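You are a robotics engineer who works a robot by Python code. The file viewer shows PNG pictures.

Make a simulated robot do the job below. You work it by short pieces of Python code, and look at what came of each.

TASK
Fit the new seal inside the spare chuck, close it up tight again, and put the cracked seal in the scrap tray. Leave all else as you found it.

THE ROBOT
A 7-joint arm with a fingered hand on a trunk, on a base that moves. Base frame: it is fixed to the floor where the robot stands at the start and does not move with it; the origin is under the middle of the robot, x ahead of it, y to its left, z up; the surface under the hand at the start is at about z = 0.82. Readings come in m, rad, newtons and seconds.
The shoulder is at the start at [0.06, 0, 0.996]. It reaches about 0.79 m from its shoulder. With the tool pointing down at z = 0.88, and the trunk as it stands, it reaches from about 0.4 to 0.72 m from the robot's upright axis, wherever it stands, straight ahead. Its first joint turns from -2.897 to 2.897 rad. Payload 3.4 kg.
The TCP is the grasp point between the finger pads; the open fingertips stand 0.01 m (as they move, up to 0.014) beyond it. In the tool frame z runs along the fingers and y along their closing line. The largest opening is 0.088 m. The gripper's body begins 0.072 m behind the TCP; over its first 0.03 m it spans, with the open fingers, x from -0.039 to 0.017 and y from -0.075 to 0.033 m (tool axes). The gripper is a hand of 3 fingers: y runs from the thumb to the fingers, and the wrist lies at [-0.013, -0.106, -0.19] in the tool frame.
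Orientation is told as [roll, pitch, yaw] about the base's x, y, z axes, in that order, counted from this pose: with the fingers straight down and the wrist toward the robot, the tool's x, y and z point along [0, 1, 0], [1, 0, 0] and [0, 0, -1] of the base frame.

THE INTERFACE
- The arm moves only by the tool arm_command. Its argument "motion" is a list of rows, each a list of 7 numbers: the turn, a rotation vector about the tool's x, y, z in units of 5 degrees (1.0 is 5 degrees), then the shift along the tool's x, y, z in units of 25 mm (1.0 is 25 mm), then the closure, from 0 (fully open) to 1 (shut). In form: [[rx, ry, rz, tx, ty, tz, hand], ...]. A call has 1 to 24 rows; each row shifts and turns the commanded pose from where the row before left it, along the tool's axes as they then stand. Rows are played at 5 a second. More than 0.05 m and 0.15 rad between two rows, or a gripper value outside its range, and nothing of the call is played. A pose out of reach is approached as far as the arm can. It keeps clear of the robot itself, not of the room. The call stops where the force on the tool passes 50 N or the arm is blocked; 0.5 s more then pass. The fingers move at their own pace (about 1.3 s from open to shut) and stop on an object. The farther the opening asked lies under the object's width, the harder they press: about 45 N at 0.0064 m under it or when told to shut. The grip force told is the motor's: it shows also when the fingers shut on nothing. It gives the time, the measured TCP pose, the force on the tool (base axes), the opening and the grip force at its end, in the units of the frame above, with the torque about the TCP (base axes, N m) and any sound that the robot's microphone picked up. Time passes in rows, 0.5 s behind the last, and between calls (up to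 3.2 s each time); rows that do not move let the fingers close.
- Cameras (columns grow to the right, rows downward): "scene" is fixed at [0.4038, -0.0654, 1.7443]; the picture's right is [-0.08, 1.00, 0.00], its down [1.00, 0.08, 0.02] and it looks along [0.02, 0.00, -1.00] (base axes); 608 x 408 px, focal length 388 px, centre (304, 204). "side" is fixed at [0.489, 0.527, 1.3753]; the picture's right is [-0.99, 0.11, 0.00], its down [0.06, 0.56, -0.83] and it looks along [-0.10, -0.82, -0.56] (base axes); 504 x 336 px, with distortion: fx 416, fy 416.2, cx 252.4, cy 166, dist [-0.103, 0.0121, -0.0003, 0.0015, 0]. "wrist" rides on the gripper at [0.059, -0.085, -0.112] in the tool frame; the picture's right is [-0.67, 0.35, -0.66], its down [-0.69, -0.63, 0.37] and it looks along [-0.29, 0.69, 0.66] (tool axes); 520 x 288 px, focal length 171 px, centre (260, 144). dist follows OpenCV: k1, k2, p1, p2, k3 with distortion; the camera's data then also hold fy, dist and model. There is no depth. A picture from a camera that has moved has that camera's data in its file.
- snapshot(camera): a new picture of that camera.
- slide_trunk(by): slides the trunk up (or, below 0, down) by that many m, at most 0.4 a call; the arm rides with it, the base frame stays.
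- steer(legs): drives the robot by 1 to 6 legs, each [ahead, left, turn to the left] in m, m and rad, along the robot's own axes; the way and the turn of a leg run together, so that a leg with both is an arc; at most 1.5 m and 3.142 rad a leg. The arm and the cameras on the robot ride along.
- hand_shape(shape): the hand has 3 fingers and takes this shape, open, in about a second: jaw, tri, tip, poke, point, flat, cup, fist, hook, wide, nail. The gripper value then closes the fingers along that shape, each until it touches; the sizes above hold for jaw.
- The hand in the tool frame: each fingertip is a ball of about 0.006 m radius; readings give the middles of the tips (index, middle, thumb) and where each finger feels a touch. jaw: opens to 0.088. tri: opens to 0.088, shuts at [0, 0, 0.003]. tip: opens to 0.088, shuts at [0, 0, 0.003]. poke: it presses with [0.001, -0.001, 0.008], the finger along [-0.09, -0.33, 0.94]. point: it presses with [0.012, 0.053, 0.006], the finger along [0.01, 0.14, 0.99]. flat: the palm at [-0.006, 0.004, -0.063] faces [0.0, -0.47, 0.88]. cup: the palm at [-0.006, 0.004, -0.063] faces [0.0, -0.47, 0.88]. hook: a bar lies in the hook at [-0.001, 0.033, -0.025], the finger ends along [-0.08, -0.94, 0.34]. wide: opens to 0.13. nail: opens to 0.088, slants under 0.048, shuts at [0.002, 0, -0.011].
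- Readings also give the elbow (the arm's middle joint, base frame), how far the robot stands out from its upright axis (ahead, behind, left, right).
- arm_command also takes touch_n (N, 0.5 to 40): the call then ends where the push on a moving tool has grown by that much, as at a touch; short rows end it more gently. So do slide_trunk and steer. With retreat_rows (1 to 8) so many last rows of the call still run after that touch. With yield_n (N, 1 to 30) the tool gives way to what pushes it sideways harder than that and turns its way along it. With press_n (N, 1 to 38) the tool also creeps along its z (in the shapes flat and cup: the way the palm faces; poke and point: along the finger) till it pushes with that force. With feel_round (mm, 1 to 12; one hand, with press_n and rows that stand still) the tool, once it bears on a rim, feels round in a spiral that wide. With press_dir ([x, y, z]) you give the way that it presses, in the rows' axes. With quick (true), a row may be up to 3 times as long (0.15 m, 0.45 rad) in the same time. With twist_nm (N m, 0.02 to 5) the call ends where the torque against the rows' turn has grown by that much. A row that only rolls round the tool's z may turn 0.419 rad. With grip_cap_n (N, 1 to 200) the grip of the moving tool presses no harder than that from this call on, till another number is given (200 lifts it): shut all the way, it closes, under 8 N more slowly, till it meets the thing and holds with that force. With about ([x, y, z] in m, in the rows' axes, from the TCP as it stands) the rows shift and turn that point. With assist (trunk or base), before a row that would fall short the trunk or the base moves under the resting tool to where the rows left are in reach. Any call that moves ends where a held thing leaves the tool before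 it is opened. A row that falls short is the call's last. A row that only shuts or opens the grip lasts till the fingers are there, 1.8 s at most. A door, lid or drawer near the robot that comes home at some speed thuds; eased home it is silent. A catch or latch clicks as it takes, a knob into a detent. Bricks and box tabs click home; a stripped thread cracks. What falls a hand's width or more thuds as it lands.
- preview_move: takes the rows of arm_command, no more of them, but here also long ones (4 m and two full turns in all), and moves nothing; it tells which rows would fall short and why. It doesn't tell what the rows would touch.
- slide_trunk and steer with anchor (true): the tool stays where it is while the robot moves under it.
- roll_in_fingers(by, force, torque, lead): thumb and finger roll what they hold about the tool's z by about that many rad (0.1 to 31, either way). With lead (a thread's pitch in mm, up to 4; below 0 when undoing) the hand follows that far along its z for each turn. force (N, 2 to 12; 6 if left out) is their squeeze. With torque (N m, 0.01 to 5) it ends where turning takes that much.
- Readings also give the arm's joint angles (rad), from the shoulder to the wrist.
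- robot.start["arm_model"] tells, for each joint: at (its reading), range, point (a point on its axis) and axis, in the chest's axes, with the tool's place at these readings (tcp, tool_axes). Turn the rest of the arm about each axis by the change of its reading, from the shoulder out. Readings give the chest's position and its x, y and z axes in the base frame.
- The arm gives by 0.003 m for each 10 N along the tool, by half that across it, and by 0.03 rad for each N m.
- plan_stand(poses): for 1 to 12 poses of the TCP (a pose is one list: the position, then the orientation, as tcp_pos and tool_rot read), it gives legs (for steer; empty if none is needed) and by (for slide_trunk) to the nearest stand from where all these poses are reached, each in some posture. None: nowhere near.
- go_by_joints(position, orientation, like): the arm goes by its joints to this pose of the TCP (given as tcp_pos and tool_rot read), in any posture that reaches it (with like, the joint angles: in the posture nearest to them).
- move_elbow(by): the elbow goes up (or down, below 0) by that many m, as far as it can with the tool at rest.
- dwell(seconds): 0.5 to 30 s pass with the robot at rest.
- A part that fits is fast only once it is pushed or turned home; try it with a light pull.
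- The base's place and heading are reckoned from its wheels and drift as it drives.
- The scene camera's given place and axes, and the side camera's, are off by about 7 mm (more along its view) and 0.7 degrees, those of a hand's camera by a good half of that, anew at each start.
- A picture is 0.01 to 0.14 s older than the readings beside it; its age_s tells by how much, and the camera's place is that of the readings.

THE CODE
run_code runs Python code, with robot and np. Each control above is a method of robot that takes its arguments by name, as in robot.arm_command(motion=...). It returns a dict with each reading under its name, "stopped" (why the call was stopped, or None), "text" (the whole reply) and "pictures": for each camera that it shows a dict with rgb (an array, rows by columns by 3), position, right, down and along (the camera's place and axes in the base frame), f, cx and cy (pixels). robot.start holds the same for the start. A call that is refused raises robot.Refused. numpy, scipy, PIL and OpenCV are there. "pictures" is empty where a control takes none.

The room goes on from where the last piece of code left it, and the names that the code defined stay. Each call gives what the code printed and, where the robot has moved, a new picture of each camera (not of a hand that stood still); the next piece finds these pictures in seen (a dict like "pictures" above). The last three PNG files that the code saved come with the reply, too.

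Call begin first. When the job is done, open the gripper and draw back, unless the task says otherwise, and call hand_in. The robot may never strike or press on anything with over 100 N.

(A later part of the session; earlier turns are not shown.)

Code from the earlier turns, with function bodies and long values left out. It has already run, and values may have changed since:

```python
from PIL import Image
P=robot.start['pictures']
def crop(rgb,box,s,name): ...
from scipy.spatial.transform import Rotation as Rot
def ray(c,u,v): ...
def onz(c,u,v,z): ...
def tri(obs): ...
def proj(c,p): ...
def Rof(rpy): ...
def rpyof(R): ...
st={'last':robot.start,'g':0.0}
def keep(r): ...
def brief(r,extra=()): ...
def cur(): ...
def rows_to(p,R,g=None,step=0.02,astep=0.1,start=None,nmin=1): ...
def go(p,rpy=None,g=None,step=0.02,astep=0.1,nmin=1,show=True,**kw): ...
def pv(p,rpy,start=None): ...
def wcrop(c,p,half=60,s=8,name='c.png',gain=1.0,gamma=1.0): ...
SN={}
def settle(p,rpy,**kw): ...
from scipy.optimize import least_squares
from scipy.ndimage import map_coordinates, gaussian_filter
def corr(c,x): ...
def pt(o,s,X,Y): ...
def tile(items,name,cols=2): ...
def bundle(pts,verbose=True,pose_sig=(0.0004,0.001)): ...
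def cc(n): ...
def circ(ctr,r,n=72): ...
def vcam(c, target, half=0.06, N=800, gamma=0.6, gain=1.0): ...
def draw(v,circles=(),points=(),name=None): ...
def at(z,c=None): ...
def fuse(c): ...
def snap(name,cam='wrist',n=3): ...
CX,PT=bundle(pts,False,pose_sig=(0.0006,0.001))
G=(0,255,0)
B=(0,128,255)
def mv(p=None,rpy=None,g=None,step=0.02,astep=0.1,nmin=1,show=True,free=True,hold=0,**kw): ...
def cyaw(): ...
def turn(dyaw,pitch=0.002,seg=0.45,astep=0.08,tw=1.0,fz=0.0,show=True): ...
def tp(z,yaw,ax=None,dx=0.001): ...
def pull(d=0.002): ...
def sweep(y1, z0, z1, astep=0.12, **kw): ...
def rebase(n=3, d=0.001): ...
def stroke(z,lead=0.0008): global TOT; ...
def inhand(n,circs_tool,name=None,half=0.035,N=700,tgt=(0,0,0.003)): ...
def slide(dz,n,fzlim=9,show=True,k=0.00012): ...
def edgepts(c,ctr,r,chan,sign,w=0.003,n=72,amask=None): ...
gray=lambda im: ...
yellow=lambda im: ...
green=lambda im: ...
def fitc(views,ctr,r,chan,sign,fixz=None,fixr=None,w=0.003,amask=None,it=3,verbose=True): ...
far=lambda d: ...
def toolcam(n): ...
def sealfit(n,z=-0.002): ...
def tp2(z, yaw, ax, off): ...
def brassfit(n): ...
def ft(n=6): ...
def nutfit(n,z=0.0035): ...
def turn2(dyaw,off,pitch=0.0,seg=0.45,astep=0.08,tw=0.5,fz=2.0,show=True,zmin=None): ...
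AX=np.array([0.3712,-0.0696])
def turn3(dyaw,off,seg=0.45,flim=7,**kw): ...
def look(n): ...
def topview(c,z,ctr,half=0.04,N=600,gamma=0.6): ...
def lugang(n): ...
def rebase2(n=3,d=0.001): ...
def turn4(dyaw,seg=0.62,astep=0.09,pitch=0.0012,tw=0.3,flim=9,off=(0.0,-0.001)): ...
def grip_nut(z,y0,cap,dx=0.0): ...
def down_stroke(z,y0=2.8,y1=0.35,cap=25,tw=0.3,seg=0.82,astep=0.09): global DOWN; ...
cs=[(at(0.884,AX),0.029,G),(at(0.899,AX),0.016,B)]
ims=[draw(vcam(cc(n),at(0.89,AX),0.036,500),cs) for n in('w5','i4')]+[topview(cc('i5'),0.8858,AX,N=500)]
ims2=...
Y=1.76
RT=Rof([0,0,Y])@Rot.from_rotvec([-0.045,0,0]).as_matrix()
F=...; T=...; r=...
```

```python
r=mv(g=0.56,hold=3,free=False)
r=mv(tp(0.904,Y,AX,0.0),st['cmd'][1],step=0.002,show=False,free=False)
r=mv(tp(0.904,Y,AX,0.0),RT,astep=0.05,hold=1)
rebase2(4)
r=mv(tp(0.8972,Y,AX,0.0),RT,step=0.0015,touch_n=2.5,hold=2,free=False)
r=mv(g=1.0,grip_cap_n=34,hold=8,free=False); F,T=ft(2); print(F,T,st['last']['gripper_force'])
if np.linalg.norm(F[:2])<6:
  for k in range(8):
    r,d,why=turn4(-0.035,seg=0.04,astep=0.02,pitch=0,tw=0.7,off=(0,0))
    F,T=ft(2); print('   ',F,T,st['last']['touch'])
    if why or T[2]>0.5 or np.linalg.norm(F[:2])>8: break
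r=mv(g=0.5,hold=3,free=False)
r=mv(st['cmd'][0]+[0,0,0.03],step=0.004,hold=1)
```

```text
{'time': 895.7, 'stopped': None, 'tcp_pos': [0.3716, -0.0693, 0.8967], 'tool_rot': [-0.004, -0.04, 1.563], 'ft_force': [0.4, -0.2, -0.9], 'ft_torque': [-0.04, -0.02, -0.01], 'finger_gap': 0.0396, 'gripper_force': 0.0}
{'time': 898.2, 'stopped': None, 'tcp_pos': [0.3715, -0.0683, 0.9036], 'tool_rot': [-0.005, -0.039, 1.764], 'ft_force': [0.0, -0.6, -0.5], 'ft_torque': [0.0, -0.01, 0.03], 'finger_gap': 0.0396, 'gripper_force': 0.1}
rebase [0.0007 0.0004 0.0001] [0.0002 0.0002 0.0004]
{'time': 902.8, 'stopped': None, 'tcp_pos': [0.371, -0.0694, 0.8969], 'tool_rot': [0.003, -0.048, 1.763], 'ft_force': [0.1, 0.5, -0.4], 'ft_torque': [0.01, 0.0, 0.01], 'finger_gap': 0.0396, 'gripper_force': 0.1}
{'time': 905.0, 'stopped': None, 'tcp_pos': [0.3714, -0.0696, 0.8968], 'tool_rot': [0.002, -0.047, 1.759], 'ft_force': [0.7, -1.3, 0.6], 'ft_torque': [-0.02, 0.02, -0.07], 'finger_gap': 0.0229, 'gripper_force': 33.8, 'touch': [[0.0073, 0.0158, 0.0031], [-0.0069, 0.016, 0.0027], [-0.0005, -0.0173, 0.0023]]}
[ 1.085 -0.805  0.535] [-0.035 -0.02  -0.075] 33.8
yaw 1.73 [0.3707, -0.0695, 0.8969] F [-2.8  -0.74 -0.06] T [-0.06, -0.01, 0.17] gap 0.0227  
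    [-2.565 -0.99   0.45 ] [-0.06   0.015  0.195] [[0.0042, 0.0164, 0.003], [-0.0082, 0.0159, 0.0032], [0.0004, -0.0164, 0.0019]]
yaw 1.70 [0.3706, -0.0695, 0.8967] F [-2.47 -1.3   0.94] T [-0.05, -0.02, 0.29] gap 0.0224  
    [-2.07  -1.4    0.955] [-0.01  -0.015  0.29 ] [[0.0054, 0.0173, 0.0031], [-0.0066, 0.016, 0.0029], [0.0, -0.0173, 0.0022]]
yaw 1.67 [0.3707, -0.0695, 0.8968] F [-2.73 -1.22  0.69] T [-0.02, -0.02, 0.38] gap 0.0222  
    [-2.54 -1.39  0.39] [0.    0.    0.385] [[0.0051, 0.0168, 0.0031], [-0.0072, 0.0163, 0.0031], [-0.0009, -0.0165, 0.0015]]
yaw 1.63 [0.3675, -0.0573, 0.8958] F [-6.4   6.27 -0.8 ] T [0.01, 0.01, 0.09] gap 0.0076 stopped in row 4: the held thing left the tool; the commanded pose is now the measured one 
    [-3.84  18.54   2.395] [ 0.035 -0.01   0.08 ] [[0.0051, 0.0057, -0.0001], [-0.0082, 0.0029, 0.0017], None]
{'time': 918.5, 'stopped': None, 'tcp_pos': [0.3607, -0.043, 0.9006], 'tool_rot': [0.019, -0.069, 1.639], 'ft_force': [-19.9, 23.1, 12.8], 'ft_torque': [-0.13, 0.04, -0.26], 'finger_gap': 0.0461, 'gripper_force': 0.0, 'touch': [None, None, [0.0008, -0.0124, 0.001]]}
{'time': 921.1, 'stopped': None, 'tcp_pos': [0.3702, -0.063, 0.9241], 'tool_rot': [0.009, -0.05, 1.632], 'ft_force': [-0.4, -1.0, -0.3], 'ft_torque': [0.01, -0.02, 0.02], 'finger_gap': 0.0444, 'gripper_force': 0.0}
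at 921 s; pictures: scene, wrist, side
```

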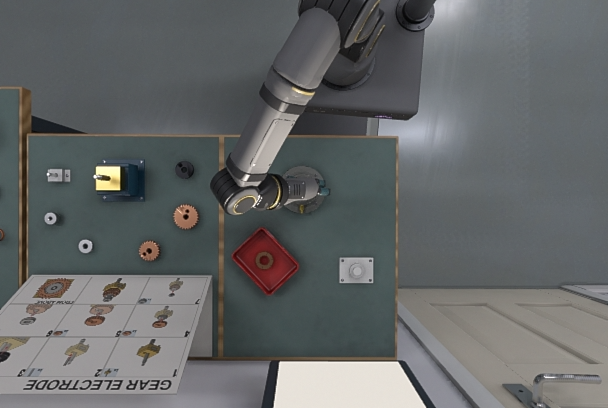

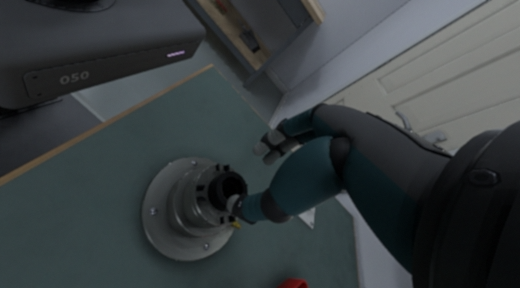

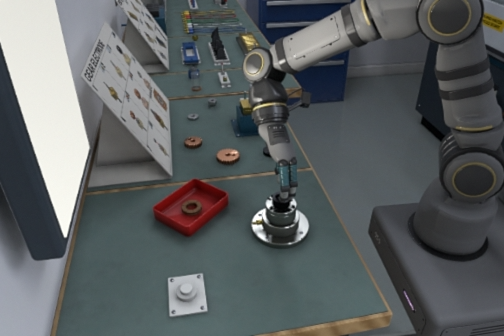

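```python
def snug(z,cap,tmax,nmax,stepa=0.035):
    r=mv(tp(0.905,Y,AX,0.0),RT,g=0.56,step=0.004,astep=0.05,hold=1,show=False)
    rebase2(4)
    r=mv(tp(z,Y,AX,-0.0003),RT,step=0.0012,touch_n=2.5,hold=2,free=False)
    r=mv(g=1.0,grip_cap_n=cap,hold=8,free=False); F,T=ft(2); print(F,T,st['last']['gripper_force'])
    tot=0
    if np.linalg.norm(F[:2])<6:
      for k in range(nmax):
        r,d,why=turn4(-stepa,seg=stepa+0.001,astep=0.02,pitch=0,tw=0.6,off=(0,0)); tot-=d
        F,T=ft(1); T=(T+np.array(r['ft_torque']))/2; print('   ',F,T,st['last']['touch'])
        if why or T[2]>tmax or np.linalg.norm(F[:2])>8: break
    return tot,T[2],why
r=mv(st['cmd'][0]+[0,0,0.003],hold=1,show=False)
r=mv(tp(0.925,Y,AX,0.0),RT,step=0.004,astep=0.05,hold=1,show=False)
res=snug(0.8968,32,0.22,10); print(res)
```

```text
rebase [ 0.0002  0.0005 -0.0006] [0.0005 0.0002 0.0007]
{'time': 929.0, 'stopped': None, 'tcp_pos': [0.3699, -0.0703, 0.8994], 'tool_rot': [-0.002, -0.053, 1.758], 'ft_force': [0.1, 0.0, 0.6], 'ft_torque': [0.02, 0.0, 0.01], 'finger_gap': 0.0386, 'gripper_force': 0.0}
{'time': 931.2, 'stopped': None, 'tcp_pos': [0.3701, -0.0708, 0.8991], 'tool_rot': [-0.002, -0.05, 1.759], 'ft_force': [0.6, -0.7, 1.8], 'ft_torque': [0.0, -0.01, -0.07], 'finger_gap': 0.0236, 'gripper_force': 32.4, 'touch': [[0.0056, 0.0172, 0.0032], [-0.008, 0.017, 0.0029], [-0.0005, -0.0181, 0.0016]]}
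[ 0.935 -0.83   0.645] [-0.045  0.    -0.07 ] 32.0
yaw 1.73 [0.3705, -0.0707, 0.8976] F [-0.64 -0.66  0.83] T [-0.04, 0.02, 0.17] gap 0.0236  
    [-2.74 -0.85  0.81] [-0.065  0.01   0.19 ] [[0.0021, 0.0171, 0.0037], [-0.008, 0.0158, 0.003], [-0.0003, -0.0176, 0.0022]]
yaw 1.70 [0.3704, -0.0706, 0.8976] F [-3.06  0.62  0.37] T [-0.03, 0.02, 0.19] gap 0.0236  
    [-2.69  0.95  0.51] [-0.045  0.02   0.21 ] [[0.0019, 0.0176, 0.0033], [-0.008, 0.0162, 0.0023], [-0.0011, -0.0165, 0.0019]]
yaw 1.66 [0.37, -0.0704, 0.8976] F [-2.65 -0.96 -0.18] T [-0.03, -0.01, 0.21] gap 0.0236  
    [-2.78 -0.65 -0.08] [-0.035  0.015  0.235] [[0.001, 0.0168, 0.0035], [-0.0079, 0.016, 0.0024], [-0.0027, -0.0173, 0.0019]]
(0.10199999999999987, np.float64(0.235), None)
at 937 s; pictures: scene, wrist, side
```

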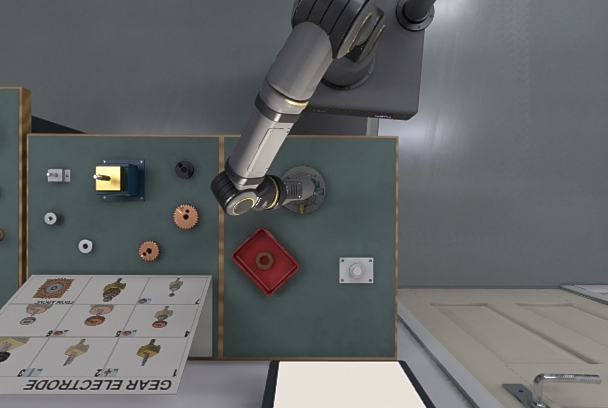

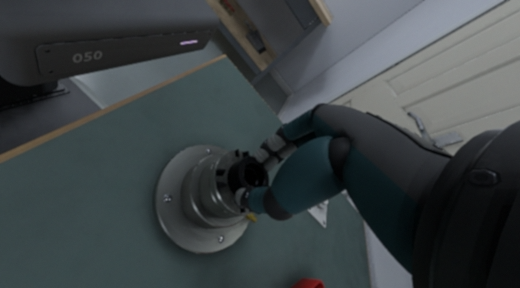

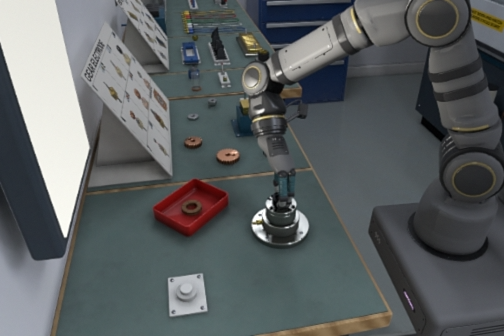

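```python
r=mv(g=0.56,hold=3,free=False)
r=mv(st['cmd'][0]+[0,0,0.006],step=0.002,free=False,show=False)
res=snug(0.8952,38,0.45,6); print(res)
draw(vcam(corr(snap('k4'),CX),at(0.895,AX),0.036,700),[(at(0.884,AX),0.029,G),(at(0.899,AX),0.016,B)],name='a.png');
```

```text
{'time': 938.4, 'stopped': None, 'tcp_pos': [0.371, -0.0702, 0.8974], 'tool_rot': [0.001, -0.05, 1.655], 'ft_force': [-0.6, -0.5, 0.5], 'ft_torque': [-0.02, -0.06, 0.0], 'finger_gap': 0.039, 'gripper_force': 0.1}
rebase [-0.0003  0.0005  0.0007] [0.0005 0.0003 0.0006]
{'time': 946.0, 'stopped': None, 'tcp_pos': [0.3723, -0.07, 0.8945], 'tool_rot': [-0.003, -0.049, 1.761], 'ft_force': [1.0, -0.6, 0.3], 'ft_torque': [-0.02, 0.02, -0.01], 'finger_gap': 0.0387, 'gripper_force': 0.1}
{'time': 948.2, 'stopped': None, 'tcp_pos': [0.3723, -0.0708, 0.8952], 'tool_rot': [-0.004, -0.044, 1.757], 'ft_force': [2.4, -0.4, 0.8], 'ft_torque': [-0.09, -0.02, -0.08], 'finger_gap': 0.0228, 'gripper_force': 38.3, 'touch': [[0.0041, 0.0191, 0.0048], [-0.0104, 0.0163, 0.0057], [-0.0003, -0.0176, 0.0033]]}
[ 2.335 -0.4    0.285] [-0.075 -0.02  -0.075] 37.9
yaw 1.73 [0.3716, -0.0707, 0.8956] F [-0.11 -1.17  1.39] T [0.0, 0.0, -0.07] gap 0.0222  
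    [-0.1  -1.05  0.6 ] [-0.025 -0.01  -0.12 ] [[0.005, 0.0185, 0.0043], [-0.0092, 0.015, 0.0053], [-0.0014, -0.0169, 0.0031]]
yaw 1.69 [0.3719, -0.0707, 0.8957] F [ 0.32 -1.05  0.43] T [-0.02, -0.04, -0.1] gap 0.0222  
    [ 0.1  -0.92  1.01] [-0.01  -0.015 -0.1  ] [[0.0056, 0.0187, 0.0039], [-0.0091, 0.0167, 0.005], [-0.0021, -0.0169, 0.0032]]
yaw 1.66 [0.3717, -0.0697, 0.8953] F [-0.39 -0.94  0.86] T [0.01, -0.03, -0.23] gap 0.0228  
    [-0.13 -0.13  1.04] [ 0.015 -0.01  -0.11 ] [[0.0051, 0.0188, 0.0054], [-0.0107, 0.0182, 0.0071], [-0.0016, -0.0173, 0.0026]]
yaw 1.62 [0.3707, -0.0694, 0.8968] F [-1.65 -0.93  0.9 ] T [0.04, 0.05, 0.17] gap 0.0207  
    [-1.92 -0.7   0.94] [0.05  0.035 0.22 ] [[0.0049, 0.0177, 0.004], [-0.0105, 0.0184, 0.0069], [-0.0018, -0.0168, 0.0021]]
yaw 1.60 [0.3707, -0.0694, 0.8952] F [-3.12 -0.21  0.64] T [0.04, 0.09, 0.44] gap 0.0208  
    [-3.34 -0.39  0.71] [0.03  0.07  0.465] [[0.0048, 0.0175, 0.004], [-0.0102, 0.0181, 0.0071], [-0.0033, -0.0168, 0.0016]]
(0.1629999999999998, np.float64(0.46499999999999997), None)
at 957 s; pictures: scene, wrist, side, a.png
```

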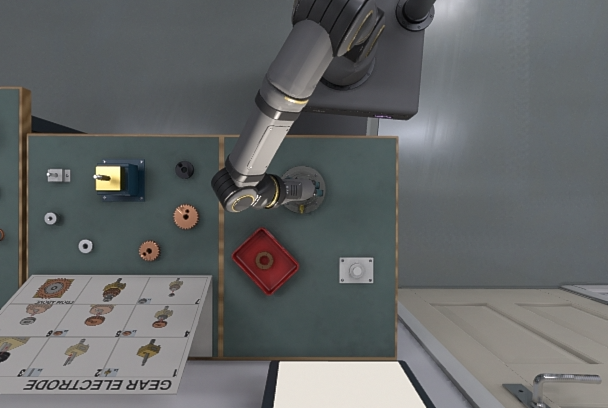

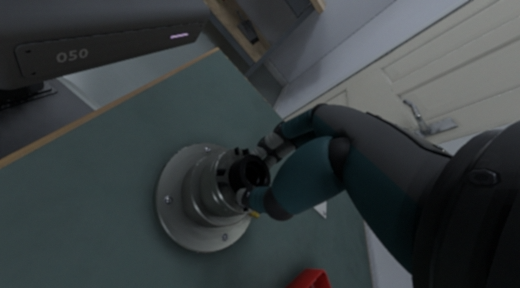

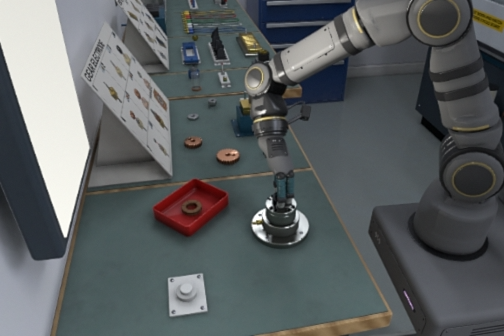

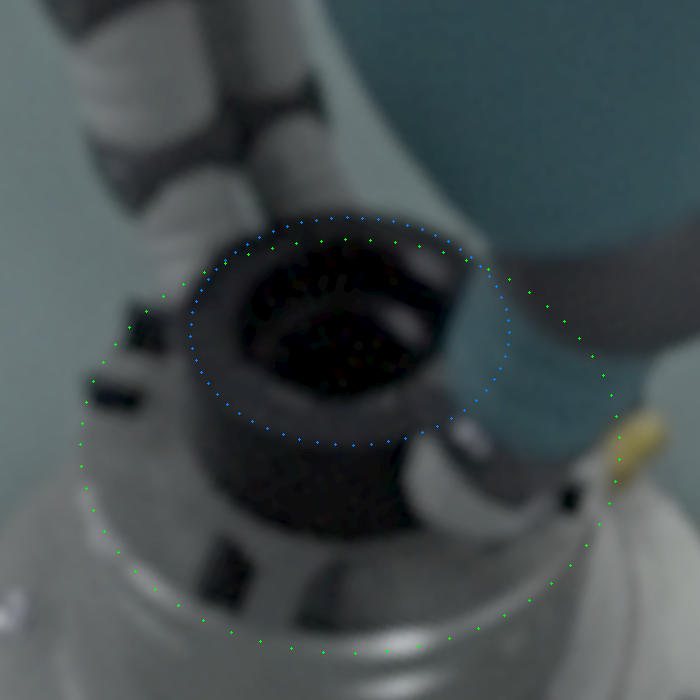

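```python
r=mv(g=0.5,hold=3,free=False)
r=mv(st['cmd'][0]+[0,0,0.035],step=0.004,hold=1)
r=mv([0.3745,-0.0649,0.9457],[0,0,0.0],g=0.0,hold=2); c=snap('f1',n=4)
r=mv([0.4305,-0.1109,0.9489],[0,0,0.0],hold=2); c=snap('f2',n=4); print(lugang('f2'),lugang('w1'))
cs=[(at(0.884,AX),0.029,G),(at(0.899,AX),0.016,B)]
ims=[draw(vcam(cc(n),at(0.875,AX),0.05,600),cs) for n in('w2','f1')]+[topview(cc(n),0.8858,AX,N=600) for n in('w1','f2')]
Image.fromarray(np.vstack([np.hstack(ims[:2]),np.hstack(ims[2:])])).save('a.png')
r=mv([0.40,-0.13,1.0],[0,0,0.0],show=False)
r=mv([0.2687,-0.2785,1.0127],[0,0,0.0],hold=2)
cS=snap('fS','scene',n=4); cD=snap('fD','side',n=10)
# sub-pixel shift of the nut's top and of the flange in the fixed side camera
def shift(a,b,box):
    A=a.astype(float).mean(2);Bb=b.astype(float).mean(2); yy,xx=np.mgrid[box[1]:box[3],box[0]:box[2]]
    def res(x): return (x[2]*map_coordinates(Bb,[yy+x[1],xx+x[0]],order=3)+x[3]-A[yy,xx]).ravel()
    return least_squares(res,[0,0,1,0]).x[:2]
print('nut',shift(SN['d1']['rgb'],cD['rgb'],(275,190,289,203)),'flange',shift(SN['d1']['rgb'],cD['rgb'],(250,228,311,250)))
A=Image.fromarray(np.hstack([P['scene']['rgb'][120:380,20:410],cS['rgb'][120:380,20:410]])); A.resize((A.width*2,A.height*2),Image.BICUBIC).save('b.png')
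A=Image.fromarray(np.hstack([P['side']['rgb'][80:330,80:330],cD['rgb'][80:330,80:330]])); A.resize((A.width*3,A.height*3),Image.BICUBIC).save('c.png')
```

```text
{'time': 958.7, 'stopped': None, 'tcp_pos': [0.372, -0.071, 0.8949], 'tool_rot': [0.005, -0.044, 1.583], 'ft_force': [-0.6, -1.1, -0.2], 'ft_torque': [0.0, 0.01, 0.02], 'finger_gap': 0.0449, 'gripper_force': 0.0}
{'time': 961.0, 'stopped': None, 'tcp_pos': [0.37, -0.0705, 0.9312], 'tool_rot': [0.005, -0.044, 1.583], 'ft_force': [-1.1, -0.4, -0.2], 'ft_torque': [0.02, 0.05, 0.0], 'finger_gap': 0.0448, 'gripper_force': 0.1}
{'time': 964.6, 'stopped': None, 'tcp_pos': [0.3746, -0.0652, 0.9445], 'tool_rot': [-0.003, -0.007, -0.001], 'ft_force': [0.6, -0.5, -0.2], 'ft_torque': [0.0, 0.02, 0.05], 'finger_gap': 0.0815, 'gripper_force': 0.0}
{'time': 966.9, 'stopped': None, 'tcp_pos': [0.4316, -0.111, 0.9481], 'tool_rot': [0.003, 0.002, 0.001], 'ft_force': [-0.7, -0.3, 0.6], 'ft_torque': [0.03, -0.02, 0.0], 'finger_gap': 0.0815, 'gripper_force': 0.0}
43.34193247023577 -40.69940416120254
{'time': 973.2, 'stopped': None, 'tcp_pos': [0.2699, -0.277, 1.0136], 'tool_rot': [0.003, 0.002, 0.001], 'ft_force': [-0.2, 0.6, -0.4], 'ft_torque': [0.01, 0.02, -0.05], 'finger_gap': 0.0815, 'gripper_force': 0.1}
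nut [-0.0192  0.0152] flange [-0.0139  0.0533]
at 975 s; pictures: scene, wrist, side, a.png, b.png, c.png
```

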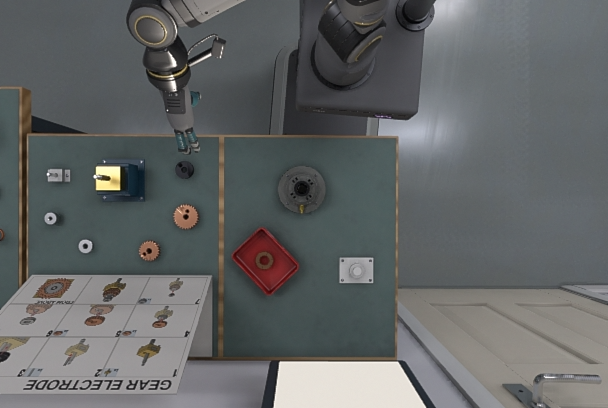

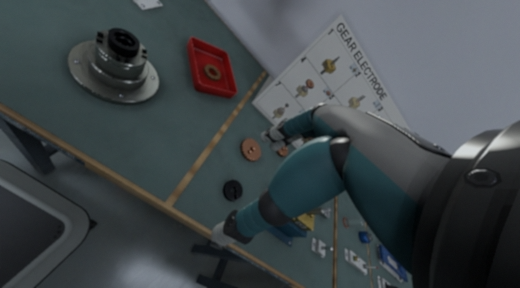

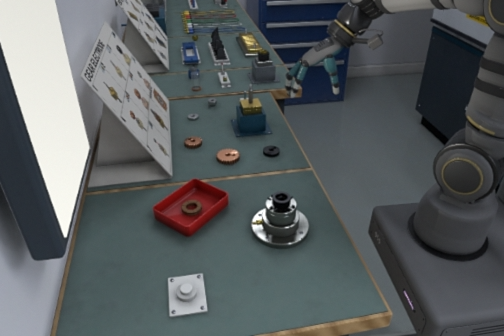

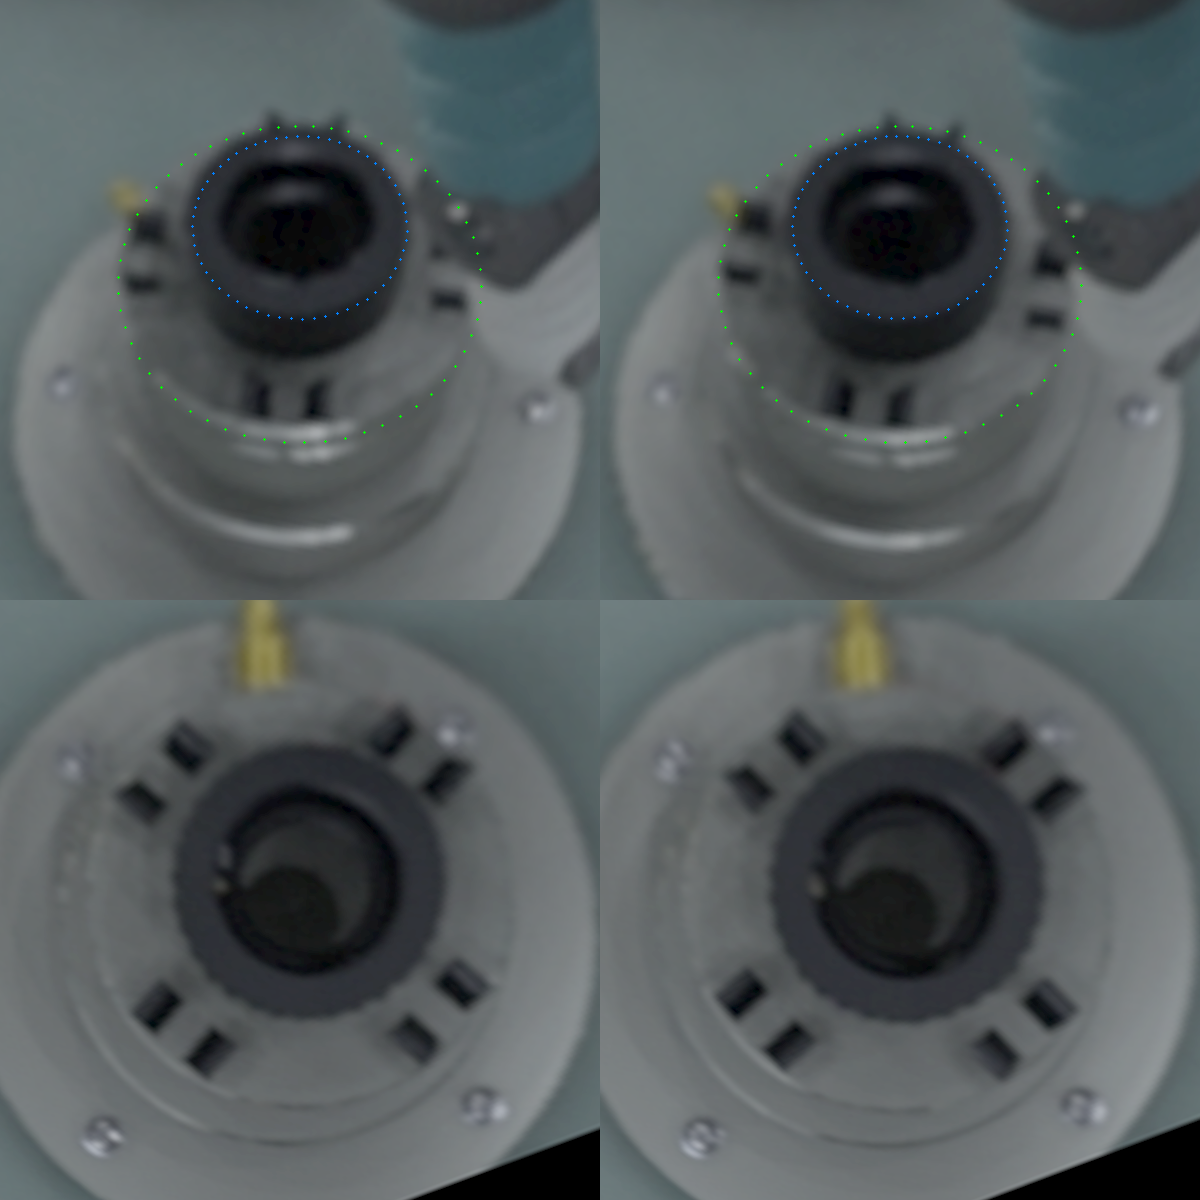

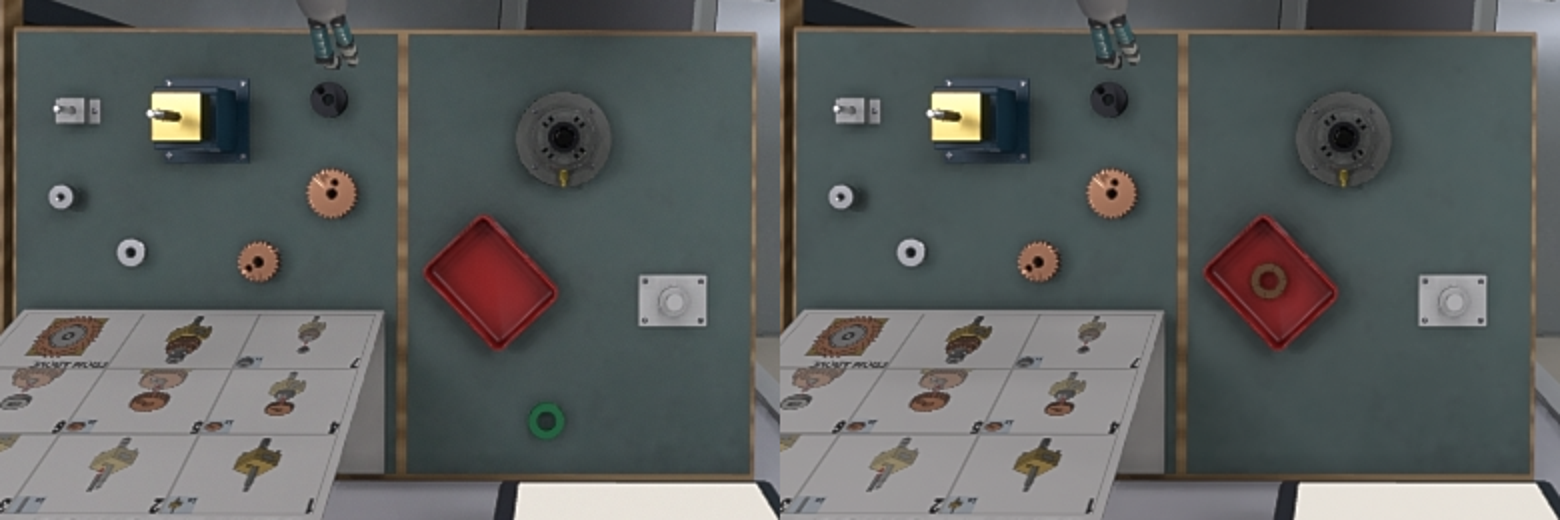

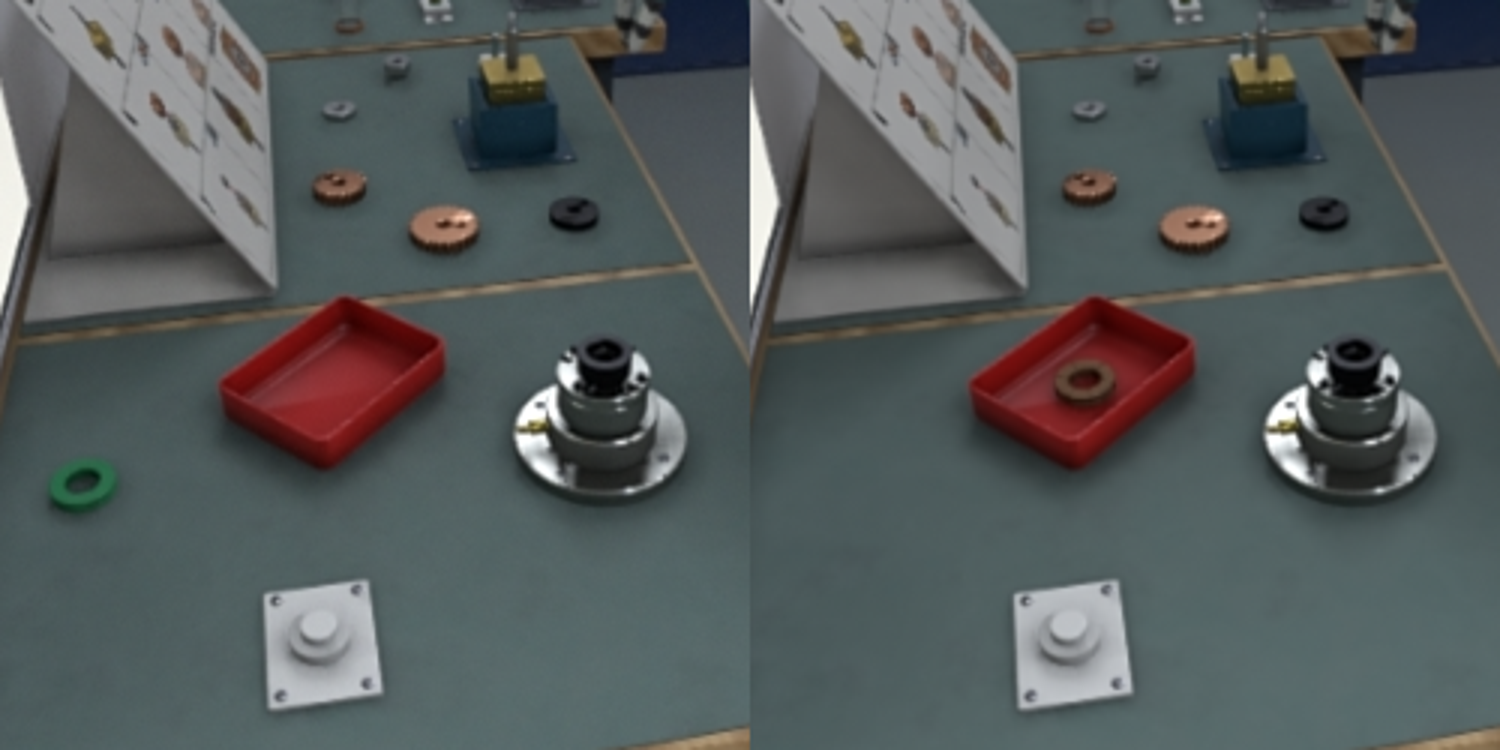

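Request:
hand_in()

```text
Handed in.
```

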